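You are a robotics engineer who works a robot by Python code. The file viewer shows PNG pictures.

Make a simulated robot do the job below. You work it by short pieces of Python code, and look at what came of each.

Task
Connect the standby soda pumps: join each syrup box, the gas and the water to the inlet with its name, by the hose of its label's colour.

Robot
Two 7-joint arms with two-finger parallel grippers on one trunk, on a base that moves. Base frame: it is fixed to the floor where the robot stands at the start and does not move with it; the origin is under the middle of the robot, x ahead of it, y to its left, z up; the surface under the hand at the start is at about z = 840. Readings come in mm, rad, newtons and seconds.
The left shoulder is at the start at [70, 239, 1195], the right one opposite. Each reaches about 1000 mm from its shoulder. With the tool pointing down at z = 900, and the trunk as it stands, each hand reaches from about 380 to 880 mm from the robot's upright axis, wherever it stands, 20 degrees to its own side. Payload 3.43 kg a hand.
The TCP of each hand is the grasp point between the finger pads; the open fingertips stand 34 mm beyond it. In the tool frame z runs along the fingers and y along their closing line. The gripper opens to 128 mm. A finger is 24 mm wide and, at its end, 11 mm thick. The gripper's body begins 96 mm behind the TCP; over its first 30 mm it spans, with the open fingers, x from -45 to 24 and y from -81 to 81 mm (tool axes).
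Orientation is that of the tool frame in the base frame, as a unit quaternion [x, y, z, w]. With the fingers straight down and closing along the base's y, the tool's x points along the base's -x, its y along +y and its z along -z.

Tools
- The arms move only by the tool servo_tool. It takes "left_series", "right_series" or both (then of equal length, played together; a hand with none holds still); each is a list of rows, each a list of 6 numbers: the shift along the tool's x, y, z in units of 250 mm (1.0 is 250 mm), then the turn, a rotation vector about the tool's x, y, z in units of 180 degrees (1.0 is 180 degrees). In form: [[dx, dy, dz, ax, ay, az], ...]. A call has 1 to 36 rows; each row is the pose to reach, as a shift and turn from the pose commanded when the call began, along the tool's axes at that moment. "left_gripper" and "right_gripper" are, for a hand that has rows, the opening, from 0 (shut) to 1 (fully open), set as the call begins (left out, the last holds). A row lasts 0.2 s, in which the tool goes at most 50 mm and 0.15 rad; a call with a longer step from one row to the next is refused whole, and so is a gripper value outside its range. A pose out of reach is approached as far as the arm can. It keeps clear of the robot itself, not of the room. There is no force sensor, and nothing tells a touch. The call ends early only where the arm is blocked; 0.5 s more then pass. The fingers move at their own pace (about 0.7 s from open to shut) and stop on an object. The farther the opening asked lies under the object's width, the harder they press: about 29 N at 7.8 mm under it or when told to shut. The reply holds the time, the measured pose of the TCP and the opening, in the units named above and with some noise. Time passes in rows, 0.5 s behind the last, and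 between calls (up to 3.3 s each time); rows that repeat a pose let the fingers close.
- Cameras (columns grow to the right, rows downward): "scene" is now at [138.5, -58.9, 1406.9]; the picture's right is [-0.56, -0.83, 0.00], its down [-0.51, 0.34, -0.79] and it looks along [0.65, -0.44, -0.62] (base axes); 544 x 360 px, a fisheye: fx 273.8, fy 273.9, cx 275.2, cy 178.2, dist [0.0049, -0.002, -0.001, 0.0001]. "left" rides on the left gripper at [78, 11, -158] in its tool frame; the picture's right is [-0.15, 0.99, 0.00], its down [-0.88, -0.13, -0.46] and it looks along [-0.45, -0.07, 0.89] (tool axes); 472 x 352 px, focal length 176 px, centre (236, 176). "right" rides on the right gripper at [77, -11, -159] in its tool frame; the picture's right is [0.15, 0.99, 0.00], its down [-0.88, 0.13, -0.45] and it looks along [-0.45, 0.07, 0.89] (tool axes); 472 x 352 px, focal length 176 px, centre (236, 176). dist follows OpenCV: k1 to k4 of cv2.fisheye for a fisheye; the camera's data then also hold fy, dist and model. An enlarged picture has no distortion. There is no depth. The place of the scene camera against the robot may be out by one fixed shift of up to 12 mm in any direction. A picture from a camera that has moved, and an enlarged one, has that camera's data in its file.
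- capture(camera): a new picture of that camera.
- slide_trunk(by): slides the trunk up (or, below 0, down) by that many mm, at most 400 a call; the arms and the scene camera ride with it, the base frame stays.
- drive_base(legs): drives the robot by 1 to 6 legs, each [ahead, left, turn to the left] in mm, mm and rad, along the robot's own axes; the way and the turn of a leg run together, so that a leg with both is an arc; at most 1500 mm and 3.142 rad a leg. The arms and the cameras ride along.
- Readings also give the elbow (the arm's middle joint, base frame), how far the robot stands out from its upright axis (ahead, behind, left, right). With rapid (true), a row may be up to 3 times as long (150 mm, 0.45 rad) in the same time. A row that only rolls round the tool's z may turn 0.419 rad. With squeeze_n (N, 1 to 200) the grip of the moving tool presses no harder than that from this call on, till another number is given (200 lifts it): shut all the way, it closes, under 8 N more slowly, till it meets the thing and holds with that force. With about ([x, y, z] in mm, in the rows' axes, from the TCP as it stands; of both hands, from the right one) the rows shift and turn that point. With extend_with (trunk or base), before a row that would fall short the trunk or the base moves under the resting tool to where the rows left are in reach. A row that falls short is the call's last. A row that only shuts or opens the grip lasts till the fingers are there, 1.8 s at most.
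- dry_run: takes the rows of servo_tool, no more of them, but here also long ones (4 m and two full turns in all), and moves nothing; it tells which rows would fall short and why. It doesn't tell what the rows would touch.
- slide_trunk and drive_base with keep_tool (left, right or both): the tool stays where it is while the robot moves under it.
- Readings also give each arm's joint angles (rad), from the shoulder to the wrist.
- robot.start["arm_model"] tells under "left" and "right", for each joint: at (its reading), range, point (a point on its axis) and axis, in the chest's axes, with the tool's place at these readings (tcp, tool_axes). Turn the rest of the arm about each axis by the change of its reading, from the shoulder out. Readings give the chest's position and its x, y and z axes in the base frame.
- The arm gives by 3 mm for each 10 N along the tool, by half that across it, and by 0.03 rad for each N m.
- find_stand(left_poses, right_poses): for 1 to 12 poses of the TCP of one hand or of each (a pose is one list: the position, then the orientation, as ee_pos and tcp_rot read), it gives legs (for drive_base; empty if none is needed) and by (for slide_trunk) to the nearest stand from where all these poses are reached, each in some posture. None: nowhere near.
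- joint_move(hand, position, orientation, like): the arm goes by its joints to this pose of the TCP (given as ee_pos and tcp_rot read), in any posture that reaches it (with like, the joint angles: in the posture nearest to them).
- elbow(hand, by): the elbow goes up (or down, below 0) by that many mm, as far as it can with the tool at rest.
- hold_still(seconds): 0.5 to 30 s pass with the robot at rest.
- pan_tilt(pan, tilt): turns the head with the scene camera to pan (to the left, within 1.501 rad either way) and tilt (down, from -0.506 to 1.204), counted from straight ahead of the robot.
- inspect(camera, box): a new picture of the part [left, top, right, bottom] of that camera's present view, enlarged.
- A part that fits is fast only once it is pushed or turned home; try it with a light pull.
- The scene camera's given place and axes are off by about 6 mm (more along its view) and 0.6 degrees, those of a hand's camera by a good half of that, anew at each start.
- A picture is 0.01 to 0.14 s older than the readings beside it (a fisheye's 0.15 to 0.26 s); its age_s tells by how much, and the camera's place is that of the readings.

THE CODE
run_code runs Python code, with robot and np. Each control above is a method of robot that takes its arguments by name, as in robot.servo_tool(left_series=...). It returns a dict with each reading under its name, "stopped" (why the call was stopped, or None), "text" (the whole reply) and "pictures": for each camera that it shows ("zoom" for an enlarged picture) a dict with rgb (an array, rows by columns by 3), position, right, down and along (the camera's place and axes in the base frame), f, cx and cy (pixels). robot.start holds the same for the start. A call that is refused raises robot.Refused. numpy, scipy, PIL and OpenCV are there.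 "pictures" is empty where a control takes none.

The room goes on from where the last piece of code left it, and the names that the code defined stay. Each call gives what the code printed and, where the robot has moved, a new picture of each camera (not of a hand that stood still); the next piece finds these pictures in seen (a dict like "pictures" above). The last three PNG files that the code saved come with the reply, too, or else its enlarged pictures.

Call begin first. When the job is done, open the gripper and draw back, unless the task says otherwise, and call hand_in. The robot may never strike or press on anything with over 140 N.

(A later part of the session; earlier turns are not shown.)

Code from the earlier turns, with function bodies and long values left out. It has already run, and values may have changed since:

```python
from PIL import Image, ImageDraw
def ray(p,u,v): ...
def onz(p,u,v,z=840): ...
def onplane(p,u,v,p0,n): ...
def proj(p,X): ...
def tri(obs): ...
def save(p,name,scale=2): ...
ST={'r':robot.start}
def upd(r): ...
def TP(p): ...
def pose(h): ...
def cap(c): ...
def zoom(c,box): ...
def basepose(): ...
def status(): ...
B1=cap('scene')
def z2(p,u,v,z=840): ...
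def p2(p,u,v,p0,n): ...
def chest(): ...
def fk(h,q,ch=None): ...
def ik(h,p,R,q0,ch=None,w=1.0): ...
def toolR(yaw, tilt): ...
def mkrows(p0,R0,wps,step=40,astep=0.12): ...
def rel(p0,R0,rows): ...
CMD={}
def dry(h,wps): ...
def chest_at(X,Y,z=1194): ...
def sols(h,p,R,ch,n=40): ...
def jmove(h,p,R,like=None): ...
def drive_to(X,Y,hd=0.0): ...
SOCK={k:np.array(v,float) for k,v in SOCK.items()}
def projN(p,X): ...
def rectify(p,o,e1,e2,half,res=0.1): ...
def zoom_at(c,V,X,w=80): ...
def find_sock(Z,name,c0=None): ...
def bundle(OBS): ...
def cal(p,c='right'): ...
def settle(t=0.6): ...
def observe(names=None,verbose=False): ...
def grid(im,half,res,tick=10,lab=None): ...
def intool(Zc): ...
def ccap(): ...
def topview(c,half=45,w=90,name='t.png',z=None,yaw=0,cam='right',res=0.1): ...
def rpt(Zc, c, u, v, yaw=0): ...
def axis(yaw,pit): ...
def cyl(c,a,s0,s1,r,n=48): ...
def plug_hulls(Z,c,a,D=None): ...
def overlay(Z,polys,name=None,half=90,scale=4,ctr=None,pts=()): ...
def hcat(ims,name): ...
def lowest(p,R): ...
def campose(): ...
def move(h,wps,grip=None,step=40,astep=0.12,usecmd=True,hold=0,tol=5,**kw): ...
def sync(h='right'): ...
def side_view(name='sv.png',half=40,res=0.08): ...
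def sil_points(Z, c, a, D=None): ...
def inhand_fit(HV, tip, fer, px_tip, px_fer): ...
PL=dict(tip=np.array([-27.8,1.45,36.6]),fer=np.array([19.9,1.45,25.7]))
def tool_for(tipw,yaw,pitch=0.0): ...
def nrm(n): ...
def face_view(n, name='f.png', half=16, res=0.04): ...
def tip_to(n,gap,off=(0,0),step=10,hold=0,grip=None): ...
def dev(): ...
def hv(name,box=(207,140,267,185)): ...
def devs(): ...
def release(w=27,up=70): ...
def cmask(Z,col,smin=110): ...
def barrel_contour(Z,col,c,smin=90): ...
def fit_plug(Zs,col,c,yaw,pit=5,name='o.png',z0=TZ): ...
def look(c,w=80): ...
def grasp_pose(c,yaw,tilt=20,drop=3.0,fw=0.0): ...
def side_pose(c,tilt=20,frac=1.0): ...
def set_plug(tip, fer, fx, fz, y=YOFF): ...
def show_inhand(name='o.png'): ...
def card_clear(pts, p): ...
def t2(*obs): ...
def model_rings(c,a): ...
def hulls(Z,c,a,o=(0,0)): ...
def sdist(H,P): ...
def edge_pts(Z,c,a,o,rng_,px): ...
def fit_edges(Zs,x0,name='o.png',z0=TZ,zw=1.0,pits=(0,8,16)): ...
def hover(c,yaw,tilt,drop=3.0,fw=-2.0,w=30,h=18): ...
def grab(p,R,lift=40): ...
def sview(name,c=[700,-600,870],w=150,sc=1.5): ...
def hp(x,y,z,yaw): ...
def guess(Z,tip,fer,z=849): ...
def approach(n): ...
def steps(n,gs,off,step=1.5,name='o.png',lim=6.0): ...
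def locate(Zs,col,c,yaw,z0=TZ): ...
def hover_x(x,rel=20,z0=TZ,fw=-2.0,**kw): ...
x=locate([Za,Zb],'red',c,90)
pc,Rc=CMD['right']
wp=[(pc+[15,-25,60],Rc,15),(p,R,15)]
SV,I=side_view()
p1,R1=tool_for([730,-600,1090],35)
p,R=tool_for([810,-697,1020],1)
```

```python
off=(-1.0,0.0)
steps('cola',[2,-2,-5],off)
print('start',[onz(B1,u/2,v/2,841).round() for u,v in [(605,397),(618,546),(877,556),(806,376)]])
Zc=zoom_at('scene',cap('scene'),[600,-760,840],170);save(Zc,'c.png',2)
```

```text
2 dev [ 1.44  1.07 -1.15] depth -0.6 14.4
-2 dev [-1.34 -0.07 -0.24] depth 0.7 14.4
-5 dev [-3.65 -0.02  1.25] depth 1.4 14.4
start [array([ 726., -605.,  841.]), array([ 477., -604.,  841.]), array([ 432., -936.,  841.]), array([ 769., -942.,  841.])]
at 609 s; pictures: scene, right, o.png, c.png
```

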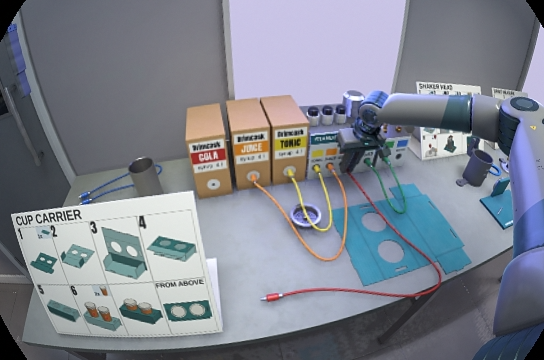

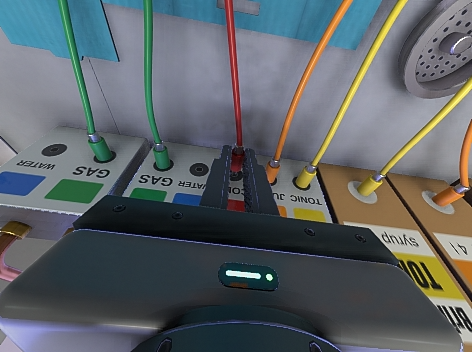

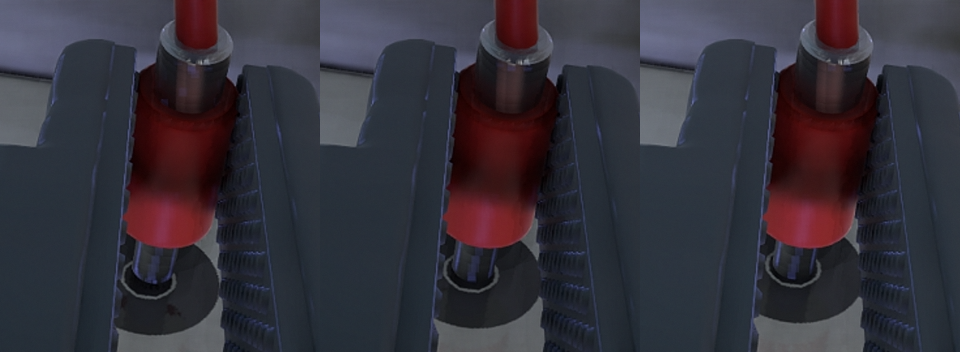

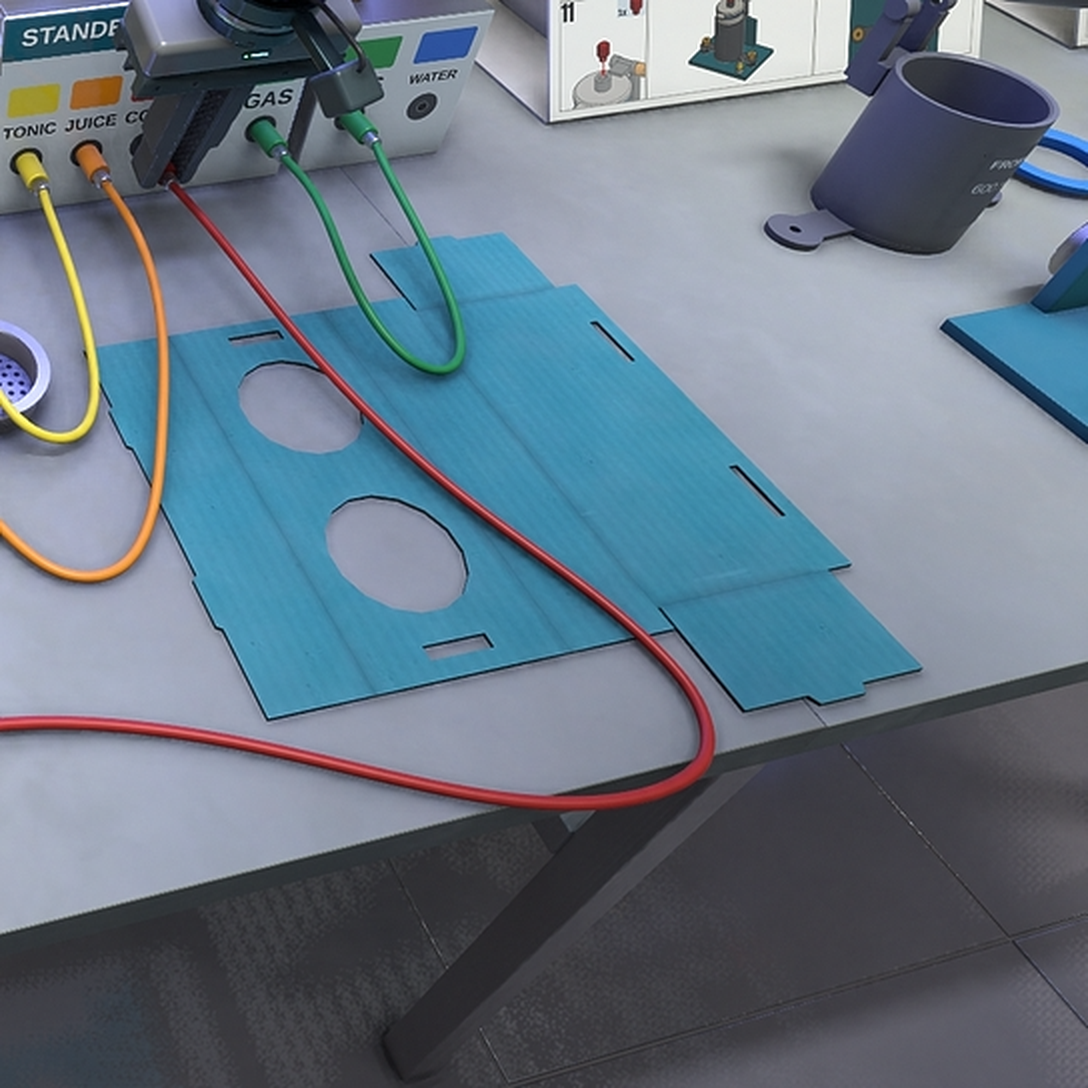

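```python
print('now',[z2(Zc,u,v,841).round() for u,v in [(86,352),(267,718),(921,669),(503,234)]])
tip_to('cola',2,off,step=2)
off=(-0.4,-1.6)
steps('cola',[2,-2,-5],off)
```

```text
now [array([ 719., -605.,  841.]), array([ 474., -605.,  841.]), array([ 430., -937.,  841.]), array([ 766., -936.,  841.])]
2 dev [ 1.09 -1.1  -0.77] depth -0.9 14.4
-2 dev [ 0.85  0.24 -0.6 ] depth 2.8 14.4
-5 dev [-0.6   0.35 -0.78] depth 4.4 14.4
at 614 s; pictures: scene, o.png
```

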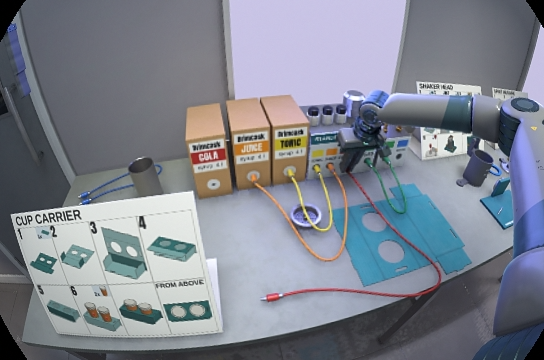

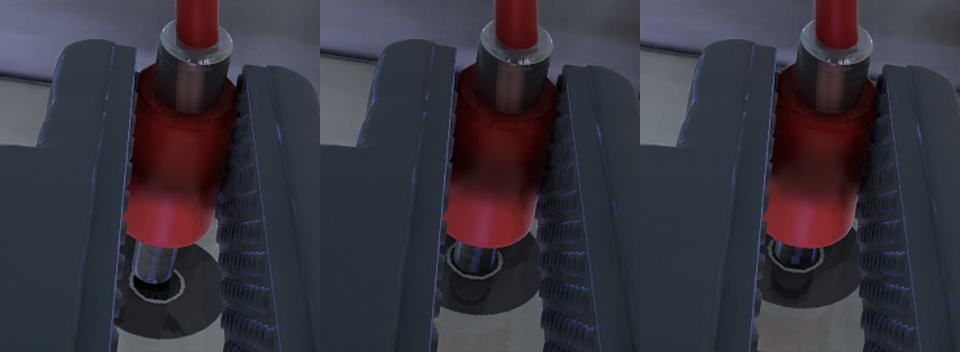

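```python
off=(-0.6,-1.3)
steps('cola',[-8,-11,-13.5,-16,-18,-11.3,-13.2],off,step=1.2,name='o3.png')
Image.open('o3.png').resize((1680,264)).save('o4.png')
```

```text
-8 dev [0.24 0.17 0.18] depth 8.2 14.4
-11 dev [-1.84 -1.08 -0.46] depth 9.2 14.4
-13.5 dev [-3.89 -1.18  0.37] depth 9.6 14.4
-16 dev [-2.15 -0.36  0.67] depth 13.8 14.4
-18 dev [-4.23 -0.96 -0.43] depth 13.8 14.4
-11.3 dev [ 2.13 -0.94 -0.68] depth 13.4 14.4
-13.2 dev [-0.65 -0.44 -0.27] depth 12.5 14.4
at 624 s; pictures: scene, right, o4.png
```

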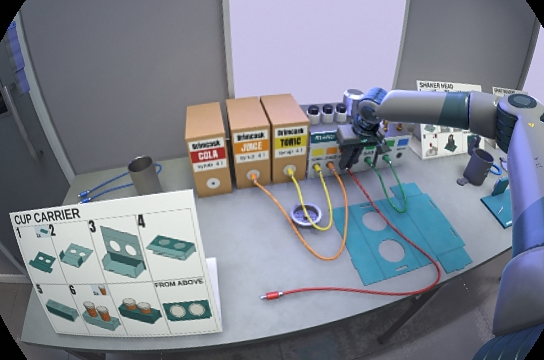

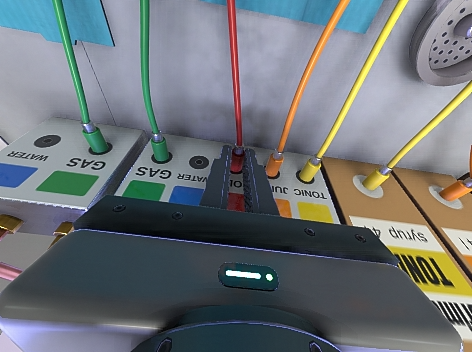

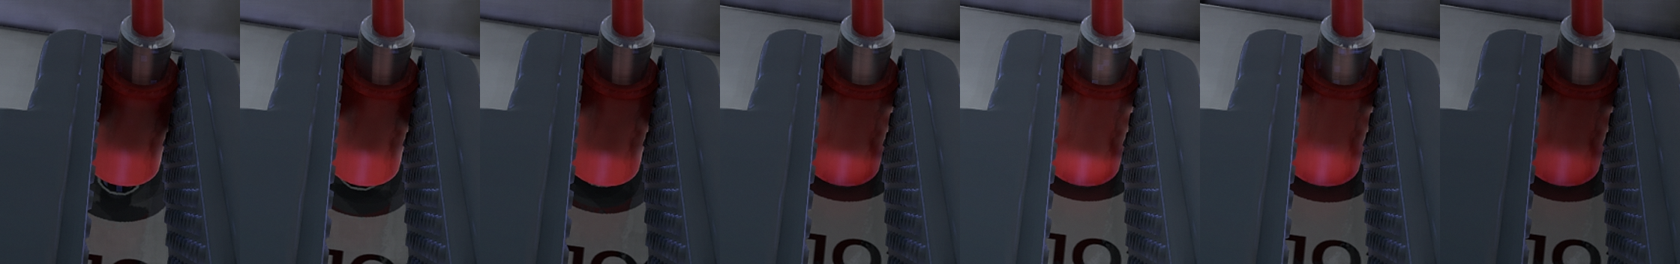

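```python
release(w=25);sync()
Z=look(SOCK['cola']+[-15,0,0]);save(Z,'h0.png',1.2)
c=onz(cap('scene'),272,297,849)+[-4,0,0];print(c)
move('right',[([720,-580,1040],toolR(20,15),20),([c[0]+60,c[1]-50,1000],toolR(35,8),20)],grip=30);sync()
Za=look(c,80)
move('right',[([c[0]+8,c[1]-20,980],toolR(100,20),20)]);sync()
Zb=look(c,80)
x=locate([Za,Zb],'red',c,95);status()
```

```text
[ 491.05 -395.29  849.  ]
plug [ 494.4  -398.48  849.51   91.62  -16.24] rms 0.19
plug [ 495.3  -399.63  847.76   90.73    2.25    1.33    0.08    0.88    0.48] cost 0.088
left [ 654.16   71.7  1341.4 ] x [-1.0, 0.013, -0.0] z [0.0, -0.002, -1.0] w 127.9 q [2.484, 0.808, -1.986, 1.34, -1.035, 1.972, -2.637] elb [ 371.28  196.5  1430.1 ]
right [ 501.04 -416.92  979.8 ] x [0.167, -0.925, -0.343] z [-0.063, 0.337, -0.939] w 29.7 q [1.876, 0.705, -1.888, 2.379, 1.7, -0.979, -0.148] elb [ 493.87 -823.11 1284.6 ]
base [91.372, -331.589, -0.003] chest z 1187.0 t 636.4
at 636 s; pictures: scene, right, h0.png, fit.png
```

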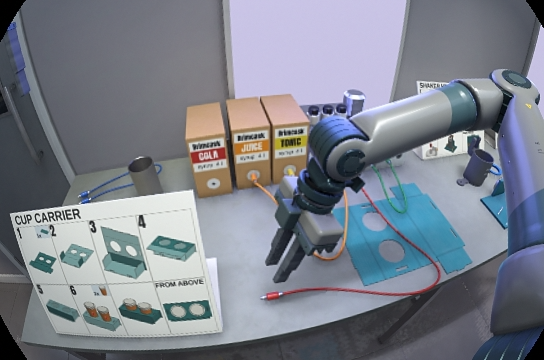

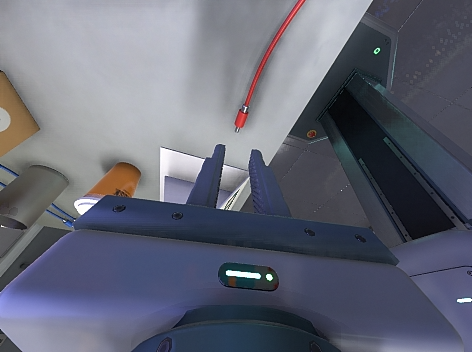

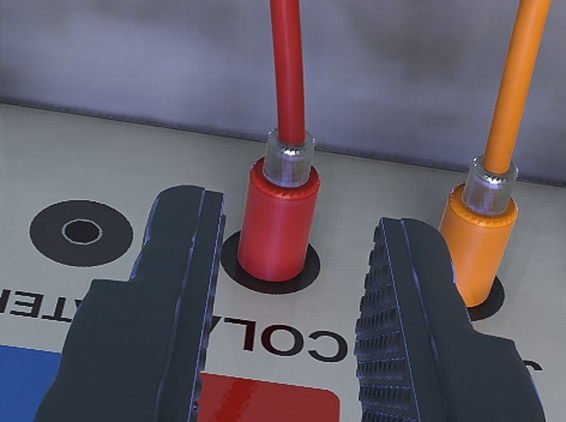

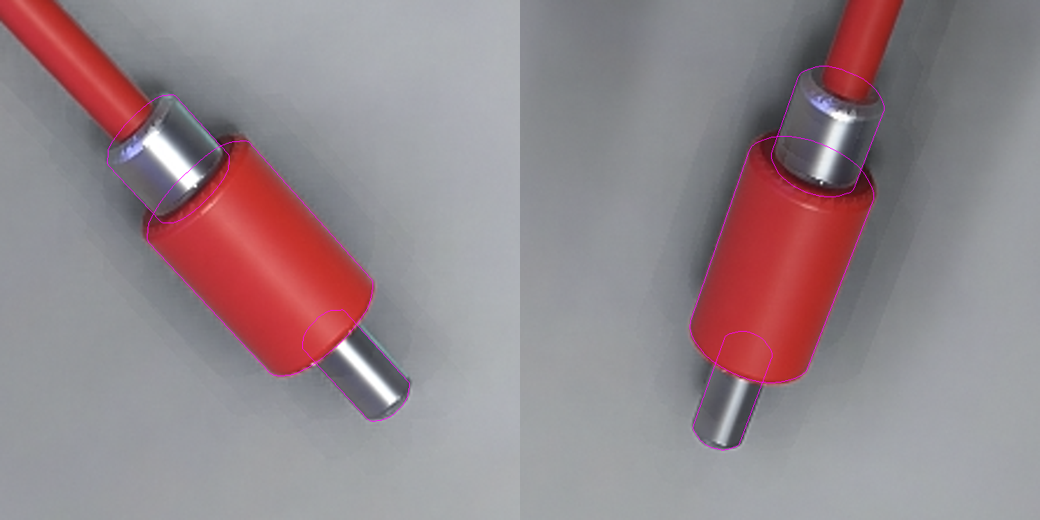

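```python
x[4]=0.3;x[2]=848.0;x[0]-=0.7
p,R=hover_x(x,rel=20)
```

```text
lowest 841.0
dev [0.1  0.12 0.39]
at 640 s; pictures: scene, right, t.png
```

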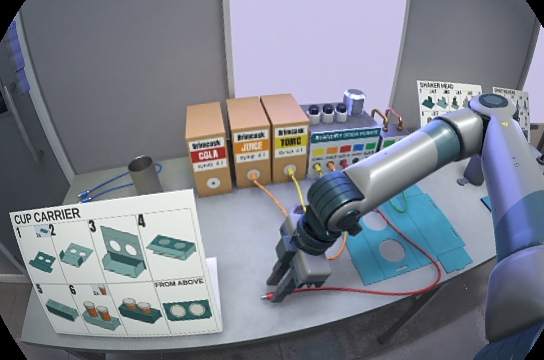

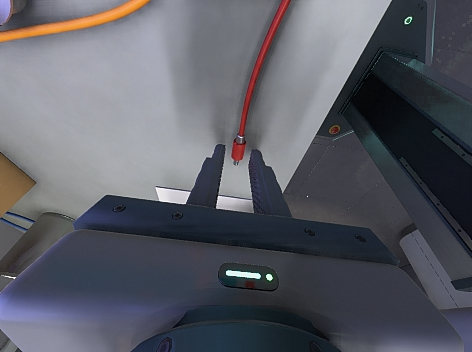

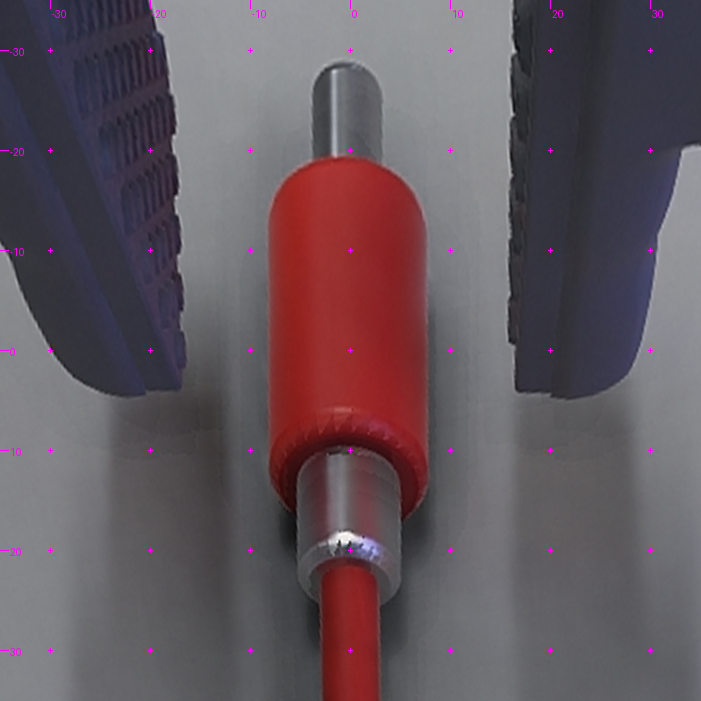

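```python
grab(p,R,60)
pc,Rc=CMD['right']
p,R=side_pose([590,-420,1080]);wp=[(pc+[20,-10,70],Rc,15),(p,R,15)]
print(dry('right',wp))
move('right',wp,astep=0.08)
SV,I=side_view();print(SV['position'])
```

```text
dev [0.1  0.12 0.39] [-0.65  0.21  0.16]
width 14.5
every row is in reach
[ -2.43 471.31  29.07]
at 650 s; pictures: scene, right, h1.png, sv.png
```

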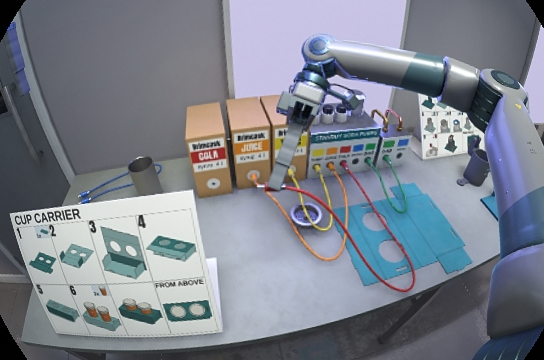

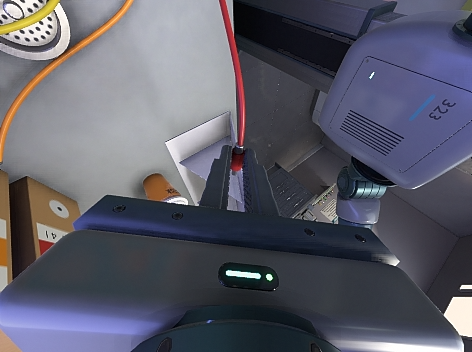

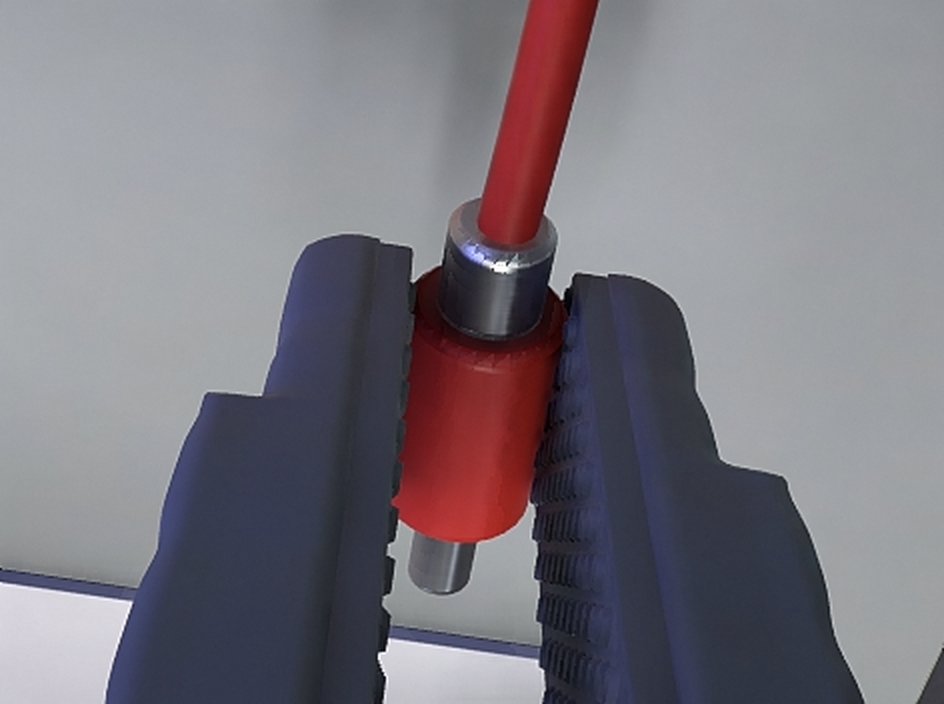

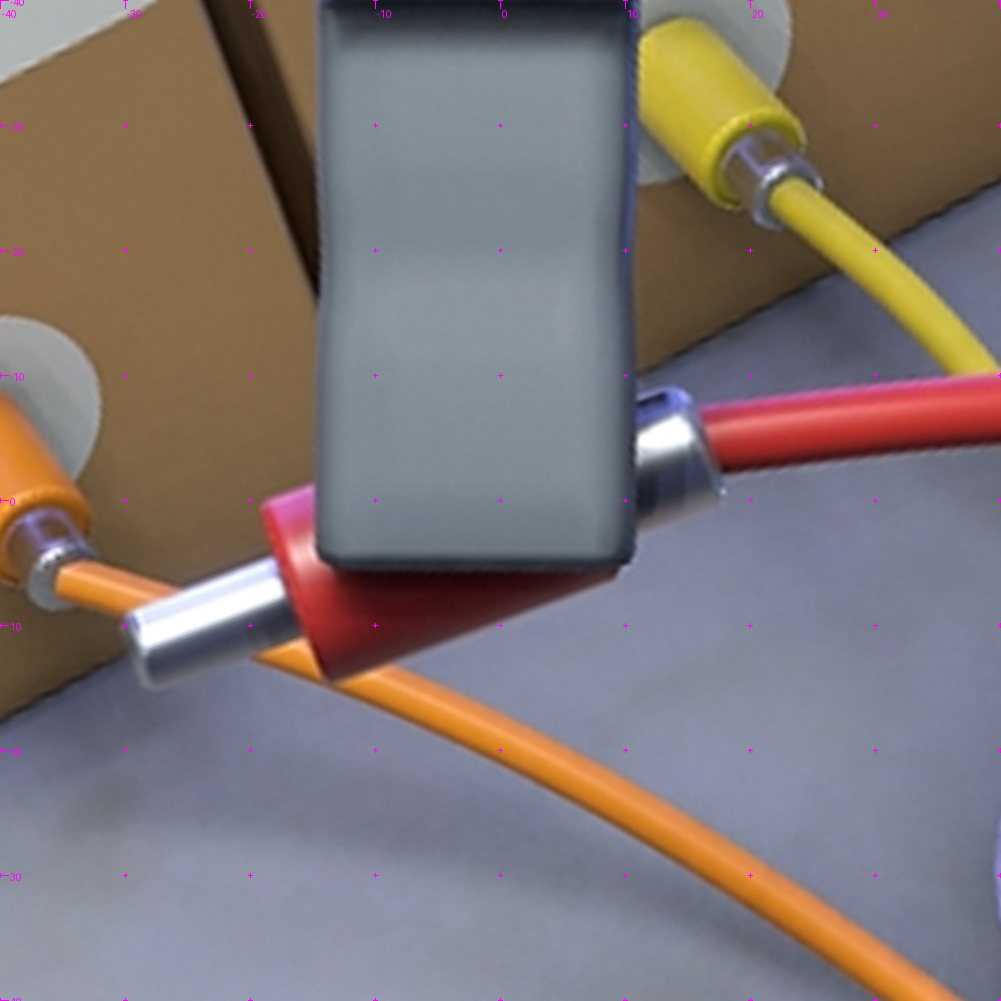

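```python
set_plug((-29.2,12.2),(16.6,-4.6),-1.9,5.7);PL['tip'][1]=1.8
def approach(n,g0=40):
    tip_to(n,g0,step=10);sync();tip_to(n,19);sync();tip_to(n,18);settle()
    I1=show_inhand(None);Z,im,I2=face_view(n,None,half=16,res=0.04);print('dev',dev());hcat([I1,I2],'o.png')
p1,R1=tool_for([790,-400,1020],10);p,R=tool_for([808,-310,960],2.9)
print(dry('right',[(p1,R1),(p,R),tool_for(SOCK['cola_b']+[18,0,0],2.9)]))
move('right',[(p1,R1,15),(p,R,10)],astep=0.08)
approach('cola_b',30);status()
```

```text
len 48.78401377500626 tilt 20.143654695787102 {'tip': array([-27.3 ,   1.45,  40.6 ]), 'fer': array([18.5 ,  1.45, 23.8 ])}
face ahead of finger corner 3.137007437379438
every row is in reach
tip rel: gap 18.00 right -0.00 down 0.00
dev [-1.32  0.05  0.38]
left [ 654.25   72.23 1341.3 ] x [-1.0, 0.013, -0.0] z [0.0, -0.002, -1.0] w 127.9 q [2.487, 0.803, -1.984, 1.335, -1.033, 1.977, -2.637] elb [ 370.66  194.13 1430.8 ]
right [ 782.77 -297.93  918.1 ] x [-0.937, -0.04, -0.346] z [0.345, 0.016, -0.938] w 14.5 q [1.89, 0.072, -2.173, 1.534, 1.553, -0.948, 1.433] elb [ 574.6  -575.06 1303.2 ]
base [91.372, -331.589, -0.003] chest z 1184.7 t 662.4
at 662 s; pictures: scene, right, o.png
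```

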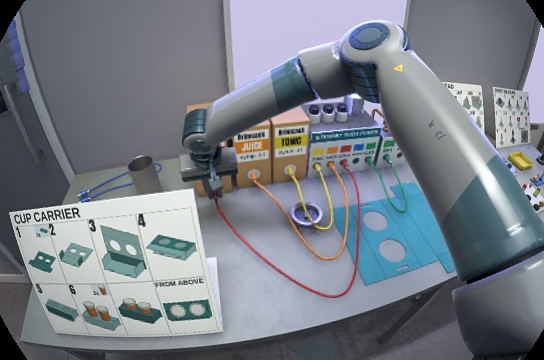

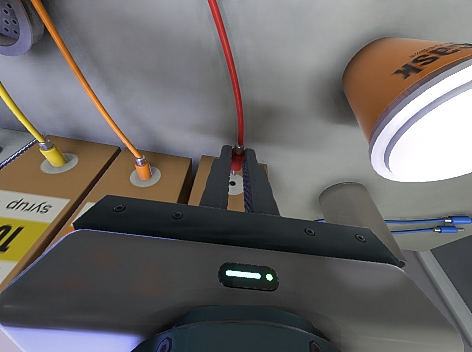

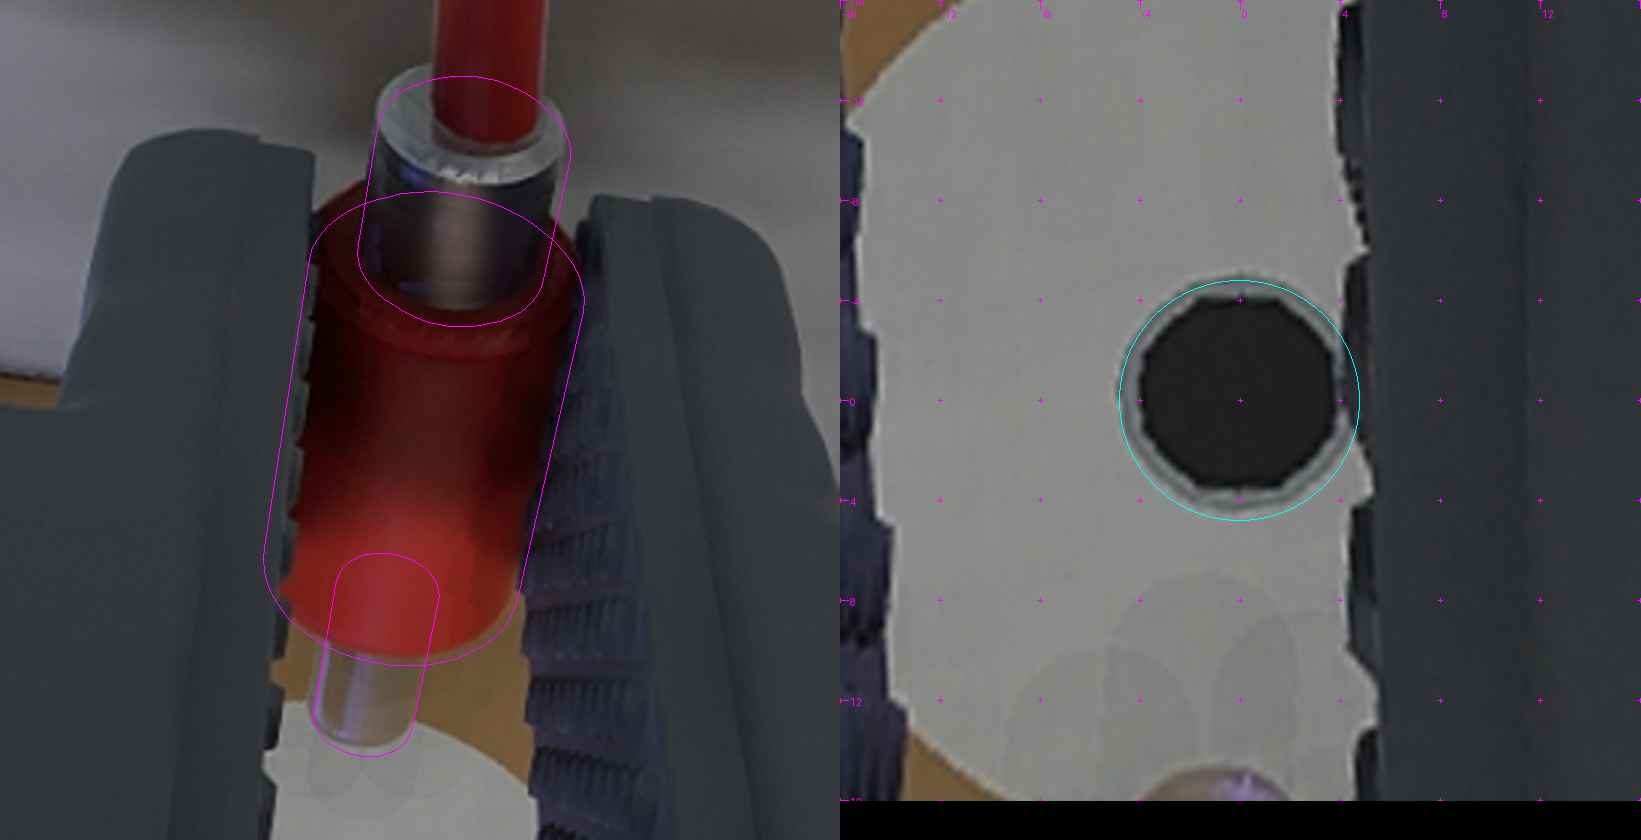

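```python
off=(-0.3,-1.1)
steps('cola_b',[2,-2,-5],off)
```

```text
2 dev [-0.86 -0.06  1.24] depth -2.9 14.5
-2 dev [-1.1   0.07 -0.14] depth 0.9 14.5
-5 dev [-2.1  -0.09  0.63] depth 2.9 14.5
at 667 s; pictures: scene, right, o.png
```

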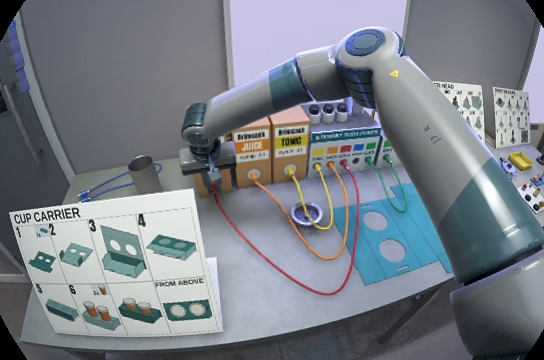

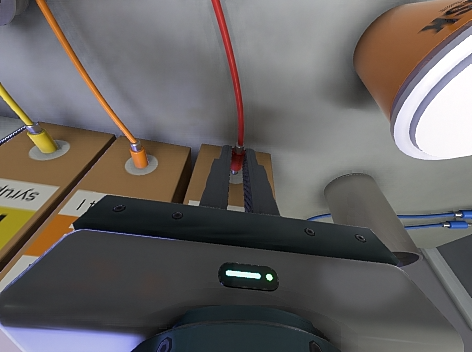

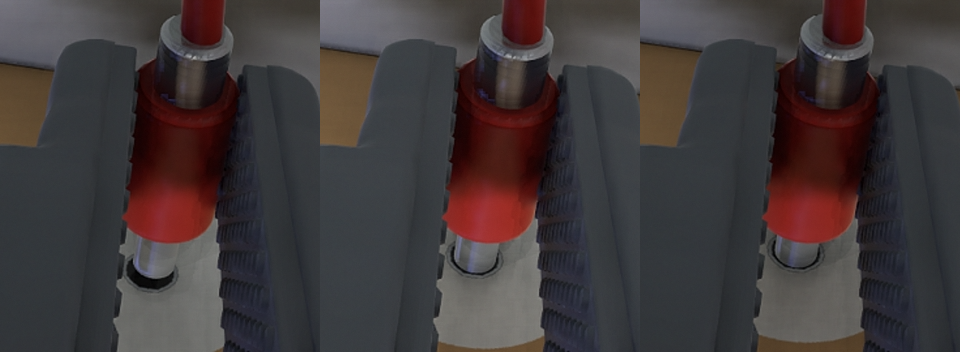

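```python
off=(-0.2,-0.9)
steps('cola_b',[-8,-11,-13.5,-16,-18.3,-12.3,-14.2],off,step=1.2,name='o3.png')
im=Image.open('o3.png');im.resize((int(im.width*.75),264)).save('o4.png')
```

```text
-8 dev [-1.57  0.27  0.39] depth 6.4 14.5
-11 dev [-3.58 -0.08  1.3 ] depth 7.4 14.5
OFF by [-5.66 -0.99  1.68] 0.62
-13.5 dev [-5.84 -0.43  1.14] depth 7.7 14.5
OFF by [-6.94  0.37  0.68] 0.98
-16 dev [-3.9  -0.19  1.64] depth 12.1 14.5
OFF by [-5.57  0.31  0.48] 0.74
-18.3 dev [-5.24  0.03  1.04] depth 13.1 14.5
-12.3 dev [ 0.83  0.62 -0.24] depth 13.1 14.5
-14.2 dev [-1.51  0.29  0.41] depth 12.7 14.5
at 677 s; pictures: scene, right, o4.png
```

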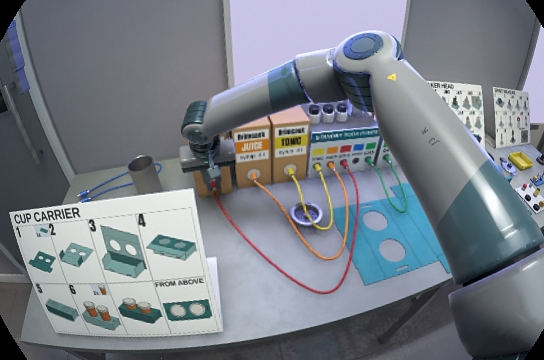

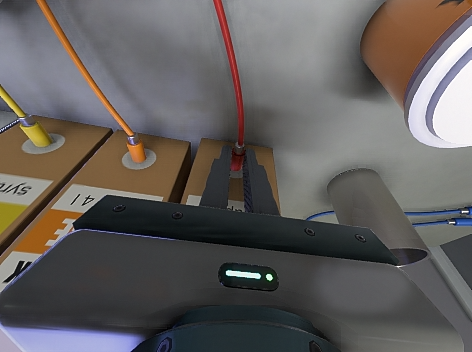

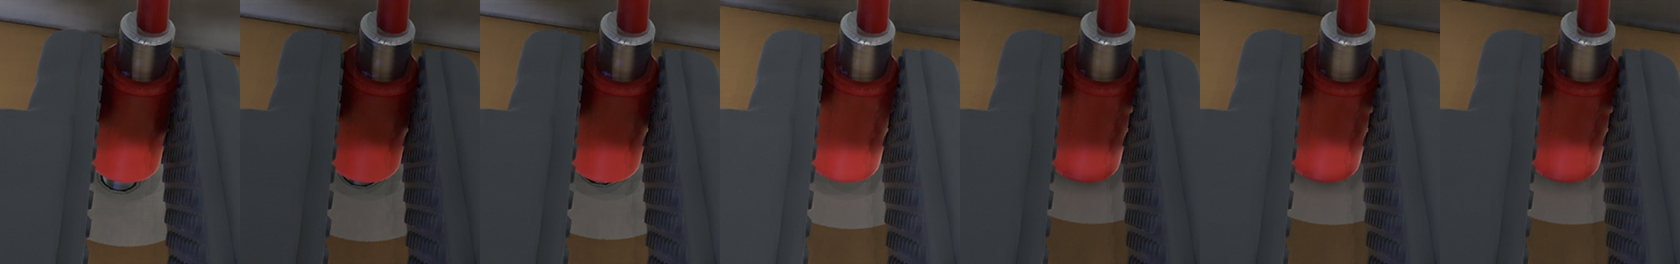

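```python
release();sync()
Z=look(SOCK['cola_b']+[-15,0,0]);save(Z,'h0.png',1.2)
move('right',[([760,-420,1080],toolR(10,15),20),([640,-560,1280],toolR(20,15),25)],grip=30);sync()
p,R=grasp_pose([883,160,850],118,28)
for X,Y,Zc in [(200,600,1300),(280,620,1300),(280,620,1200),(330,650,1300),(330,700,1300),(380,680,1300)]:
    ch=chest_at(X,Y,Zc)
    q,e=ik('right',p,R,np.array([1.9,0.7,-2.1,1.5,1.9,-1.0,-1.4]),ch,w=0.5);a_,B_,pts=fk('right',q,ch)
    print((X,Y,Zc),q,round(e,1),pts[3].round(),pts[5].round(),round(card_clear(pts,a_)))
print(ST['r']['stands out'])
```

```text
(200, 600, 1300) [ 1.28  0.49 -1.85  0.17  2.26 -1.61 -2.44] 5.8 [ 643.  189. 1182.] [ 937.   52. 1088.] 113
(280, 620, 1300) [ 1.39  0.86 -1.97  0.92  2.27 -1.34 -2.21] 0.0 [ 643.   76. 1237.] [ 944.   49. 1085.] 144
(280, 620, 1200) [ 1.6   0.94 -2.02  1.08  2.25 -1.43 -2.09] 0.0 [ 624.   54. 1197.] [ 944.   49. 1085.] 94
(330, 650, 1300) [ 1.43  1.   -2.04  1.09  2.25 -1.28 -2.21] 0.0 [ 651.   68. 1253.] [ 944.   49. 1085.] 161
(330, 700, 1300) [ 1.39  0.99 -2.    0.91  2.27 -1.38 -2.34] 0.0 [ 653.  122. 1242.] [ 944.   49. 1085.] 154
(380, 680, 1300) [ 1.48  1.12 -2.1   1.21  2.24 -1.25 -2.23] 0.0 [ 659.   70. 1266.] [ 944.   49. 1085.] 175
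[614.0, 299.0, 609.0, 597.0]
at 686 s; pictures: scene, right, h0.png
```

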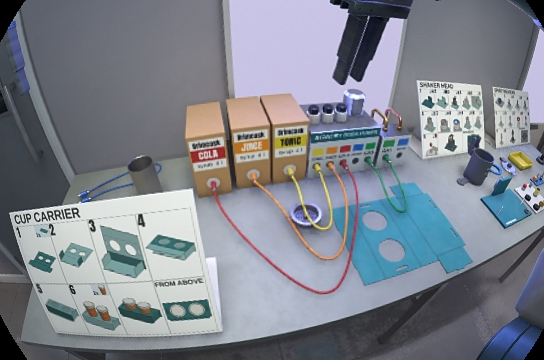

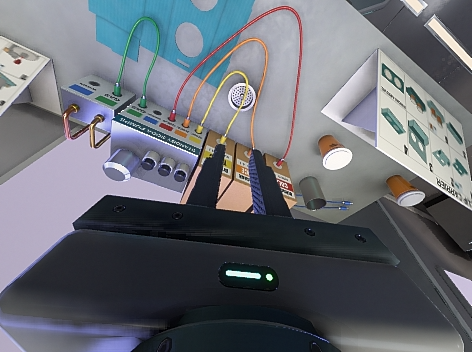

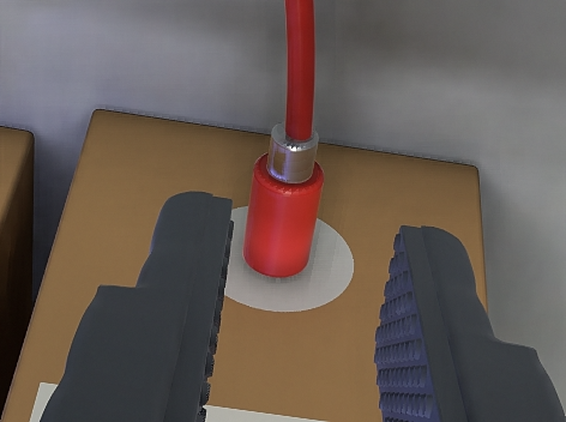

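```python
upd(robot.slide_trunk(by=150));CMD.clear()
drive_to(90,300)
upd(robot.pan_tilt(pan=0.9,tilt=0.6));Vl=cap('scene');save(Vl,'s1.png',2)
Ll=cap('left');save(Ll,'l1.png',2);status()
```

```text
left [ 649.31  722.36 1491.7 ] x [-1.0, 0.005, 0.0] z [0.0, 0.0, -1.0] w 127.9 q [2.485, 0.805, -1.984, 1.333, -1.035, 1.977, -2.641] elb [ 365.45  845.02 1580.3 ]
right [ 638.72   87.26 1429.6 ] x [-0.905, -0.337, -0.261] z [0.243, 0.093, -0.965] w 29.6 q [2.473, 0.77, -1.913, 1.826, 2.093, -1.511, 0.635] elb [ 373.62 -198.08 1588.5 ]
base [92.564, 313.188, 0.004] chest z 1336.7 t 693.9
at 694 s; pictures: scene, right, left, s1.png, l1.png
```

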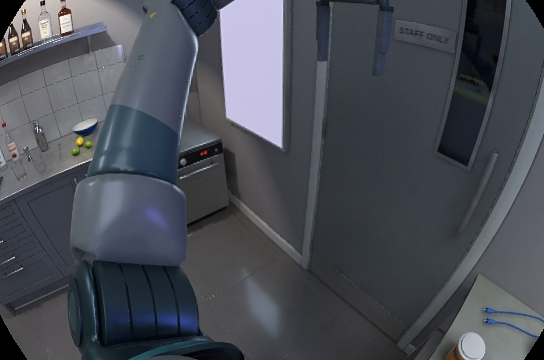

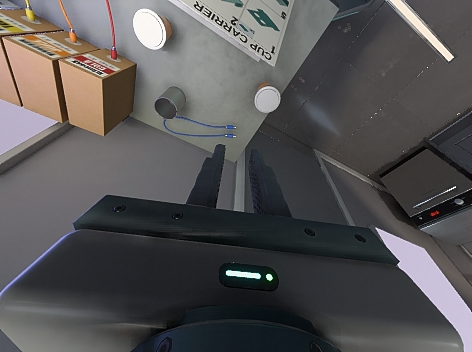

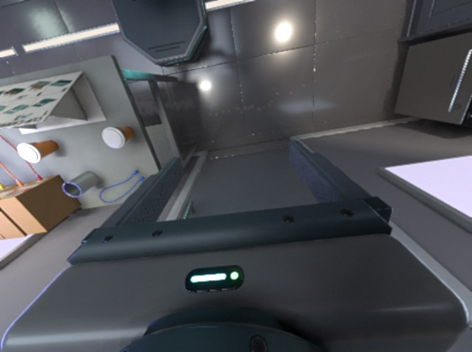

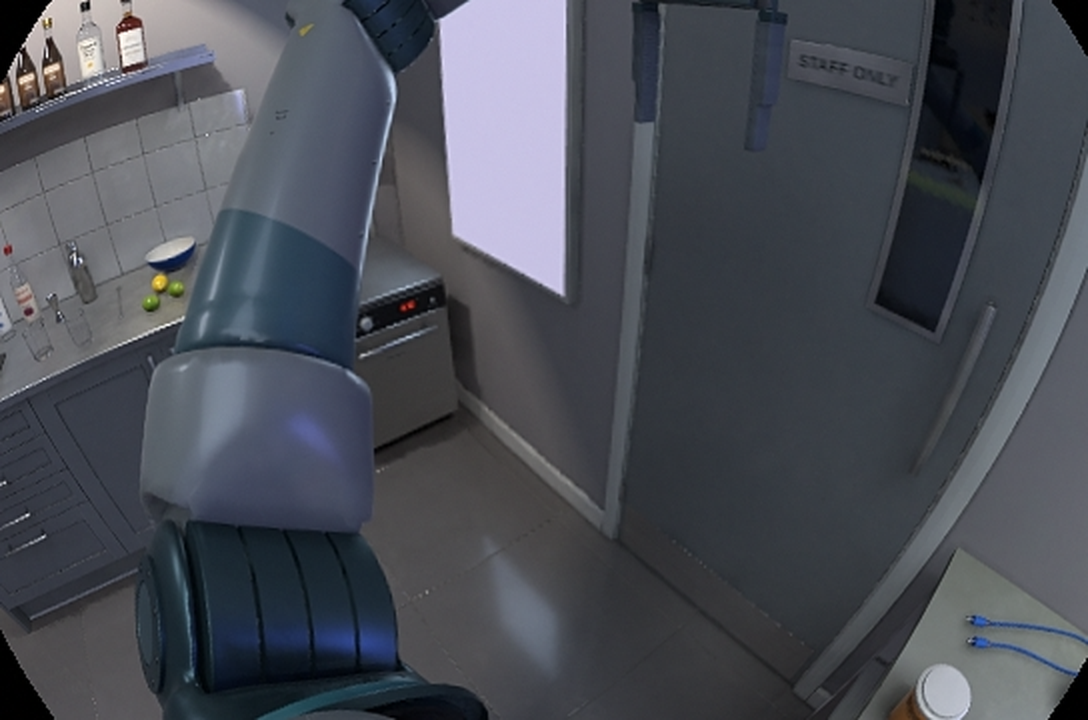

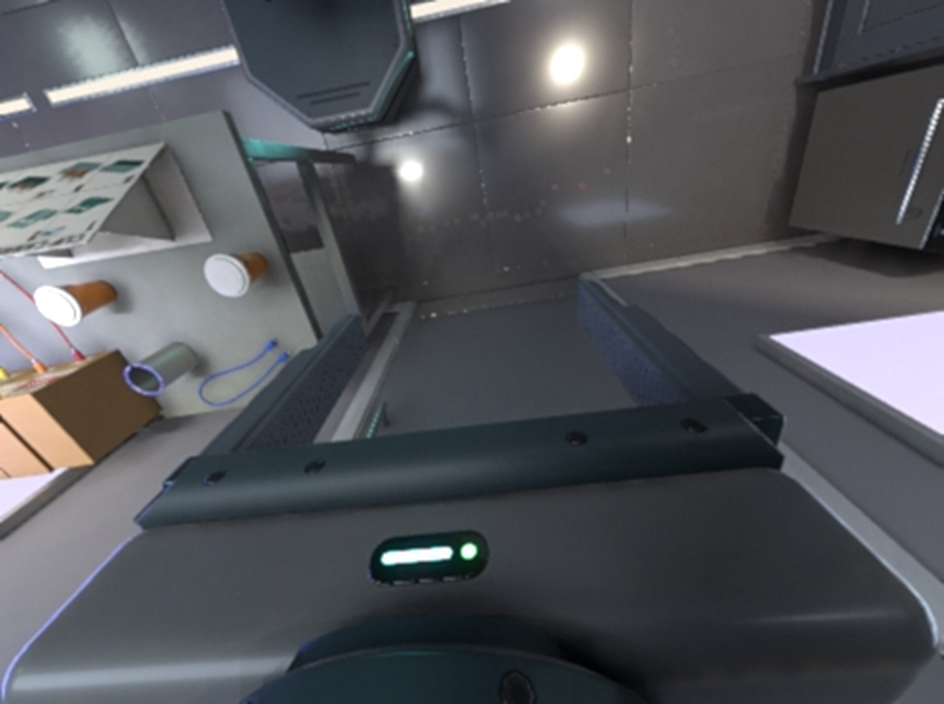

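```python
print('wall',[onz(Vl,u/2,v/2,0).round() for u,v in [(610,540),(795,700),(460,415),(375,452)]],'table corner',onz(Vl,958/2,548/2,840))
print('leg',onz(Ll,352/2,158/2,0))
drive_to(90,660);drive_to(320,660);
upd(robot.pan_tilt(pan=-0.7,tilt=0.75));sync();status()
```

```text
wall [array([1072., 1166.,    0.]), array([1068.,  336.,    0.]), array([1013., 2064.,    0.]), array([ 603., 2076.,    0.])] table corner [1049.07  281.32  840.  ]
leg [447.94 253.48   0.  ]
left [ 880.94 1061.35 1491.7 ] x [-1.0, 0.011, -0.0] z [0.0, -0.002, -1.0] w 127.9 q [2.485, 0.805, -1.984, 1.333, -1.035, 1.977, -2.641] elb [ 596.3  1183.84 1579.  ]
right [ 867.31  427.14 1429.1 ] x [-0.907, -0.332, -0.259] z [0.242, 0.09, -0.966] w 29.6 q [2.473, 0.77, -1.913, 1.826, 2.093, -1.511, 0.635] elb [ 601.12  140.66 1588.6 ]
base [323.625, 658.292, -0.004] chest z 1335.4 t 701.5
at 701 s; pictures: scene, right, left
```

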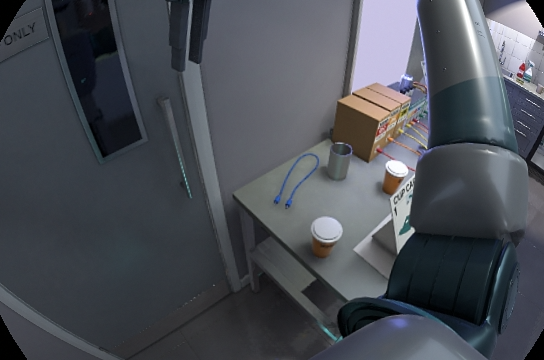

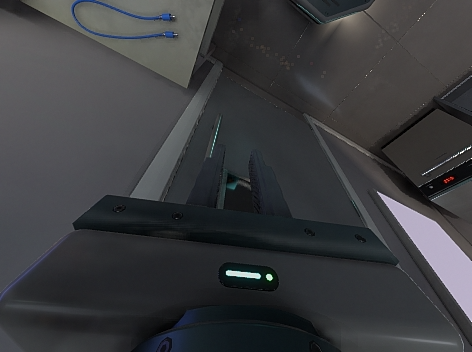

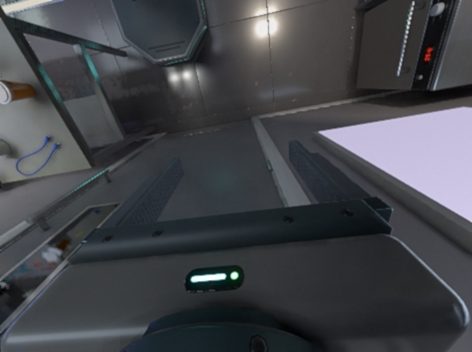

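```python
c=np.array([883,160,850.])
w1=[([880,250,1200],toolR(25,12),25),([890,170,1030],toolR(25,12),20)]
w2=[([892,143,985],toolR(118,22),20)]
print(dry('right',w1+w2))
move('right',w1);sync();Za=look(c,80);status()
move('right',w2,astep=0.1);sync();Zb=look(c,80);status()
x=locate([Za,Zb],'blue',c,118)
```

```text
every row is in reach
left [ 880.82 1060.   1491.3 ] x [-1.0, 0.011, 0.0] z [0.0, 0.0, -1.0] w 127.9 q [2.485, 0.805, -1.984, 1.335, -1.035, 1.976, -2.639] elb [ 597.16 1186.58 1578.7 ]
right [ 889.83  170.17 1030.1 ] x [-0.886, -0.414, -0.208] z [0.189, 0.088, -0.978] w 29.6 q [1.871, 1.257, -2.157, 1.806, 1.571, -1.045, 0.089] elb [ 546.65   18.31 1362.4 ]
base [323.625, 658.292, -0.004] chest z 1336.2 t 707.6
left [ 880.82 1060.   1491.3 ] x [-1.0, 0.011, 0.0] z [0.0, 0.0, -1.0] w 127.9 q [2.484, 0.81, -1.986, 1.346, -1.037, 1.97, -2.635] elb [ 597.88 1188.47 1578.2 ]
right [891.75 143.59 984.7 ] x [0.434, -0.82, -0.374] z [-0.174, 0.331, -0.927] w 29.6 q [1.581, 1.094, -1.984, 1.271, 2.073, -1.332, -2.025] elb [ 614.96   50.17 1328.9 ]
base [323.625, 658.292, -0.004] chest z 1339.3 t 712.2
plug [885.77 164.04 850.03 121.56  14.24] rms 0.18
plug [887.24 163.03 849.5  120.2    7.58   1.85  -0.23   0.86   0.47] cost 0.117
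at 712 s; pictures: scene, right, fit.png
```

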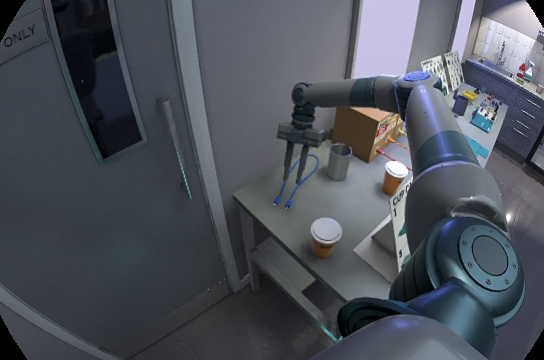

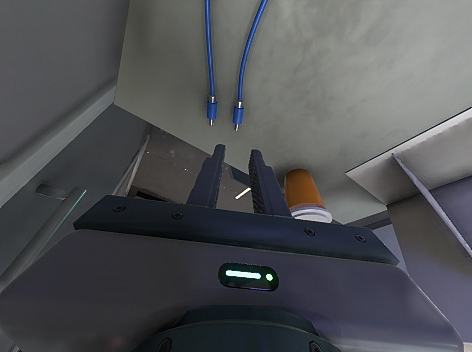

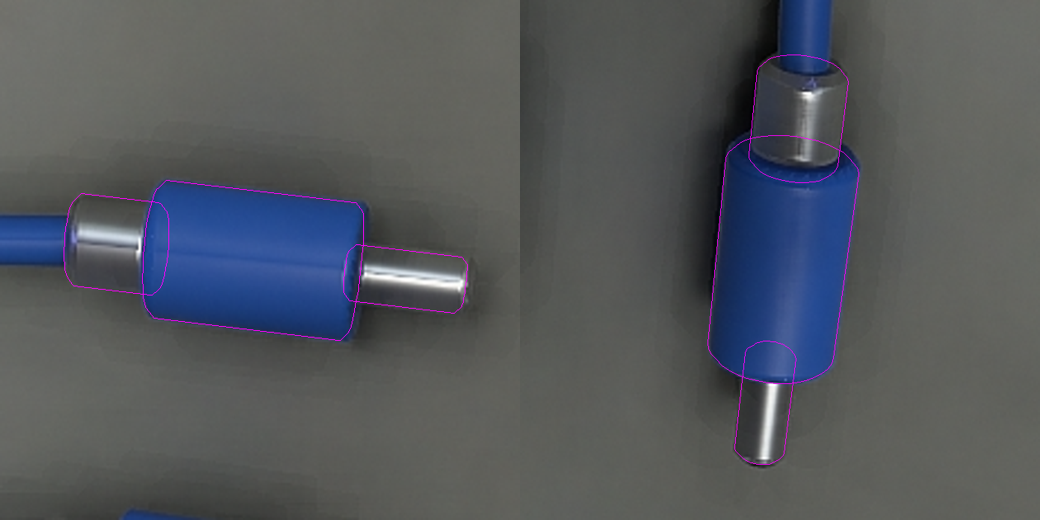

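```python
x[:2]=[886.3,163.3]
p,R=hover_x(x,rel=19);status()
```

```text
lowest 841.0
dev [0.33 1.5  0.86]
left [ 880.8 1060.1 1491.3] x [-1.0, 0.011, 0.0] z [0.0, 0.0, -1.0] w 127.9 q [2.485, 0.81, -1.984, 1.344, -1.035, 1.972, -2.635] elb [ 597.88 1188.47 1578.2 ]
right [896.33 150.48 895.1 ] x [0.45, -0.775, -0.443] z [-0.225, 0.381, -0.897] w 29.6 q [1.37, 0.97, -1.95, 1.035, 2.18, -1.299, -2.232] elb [ 648.63   82.91 1272.4 ]
base [323.625, 658.292, -0.004] chest z 1337.4 t 716.1
at 716 s; pictures: scene, right, t.png
```

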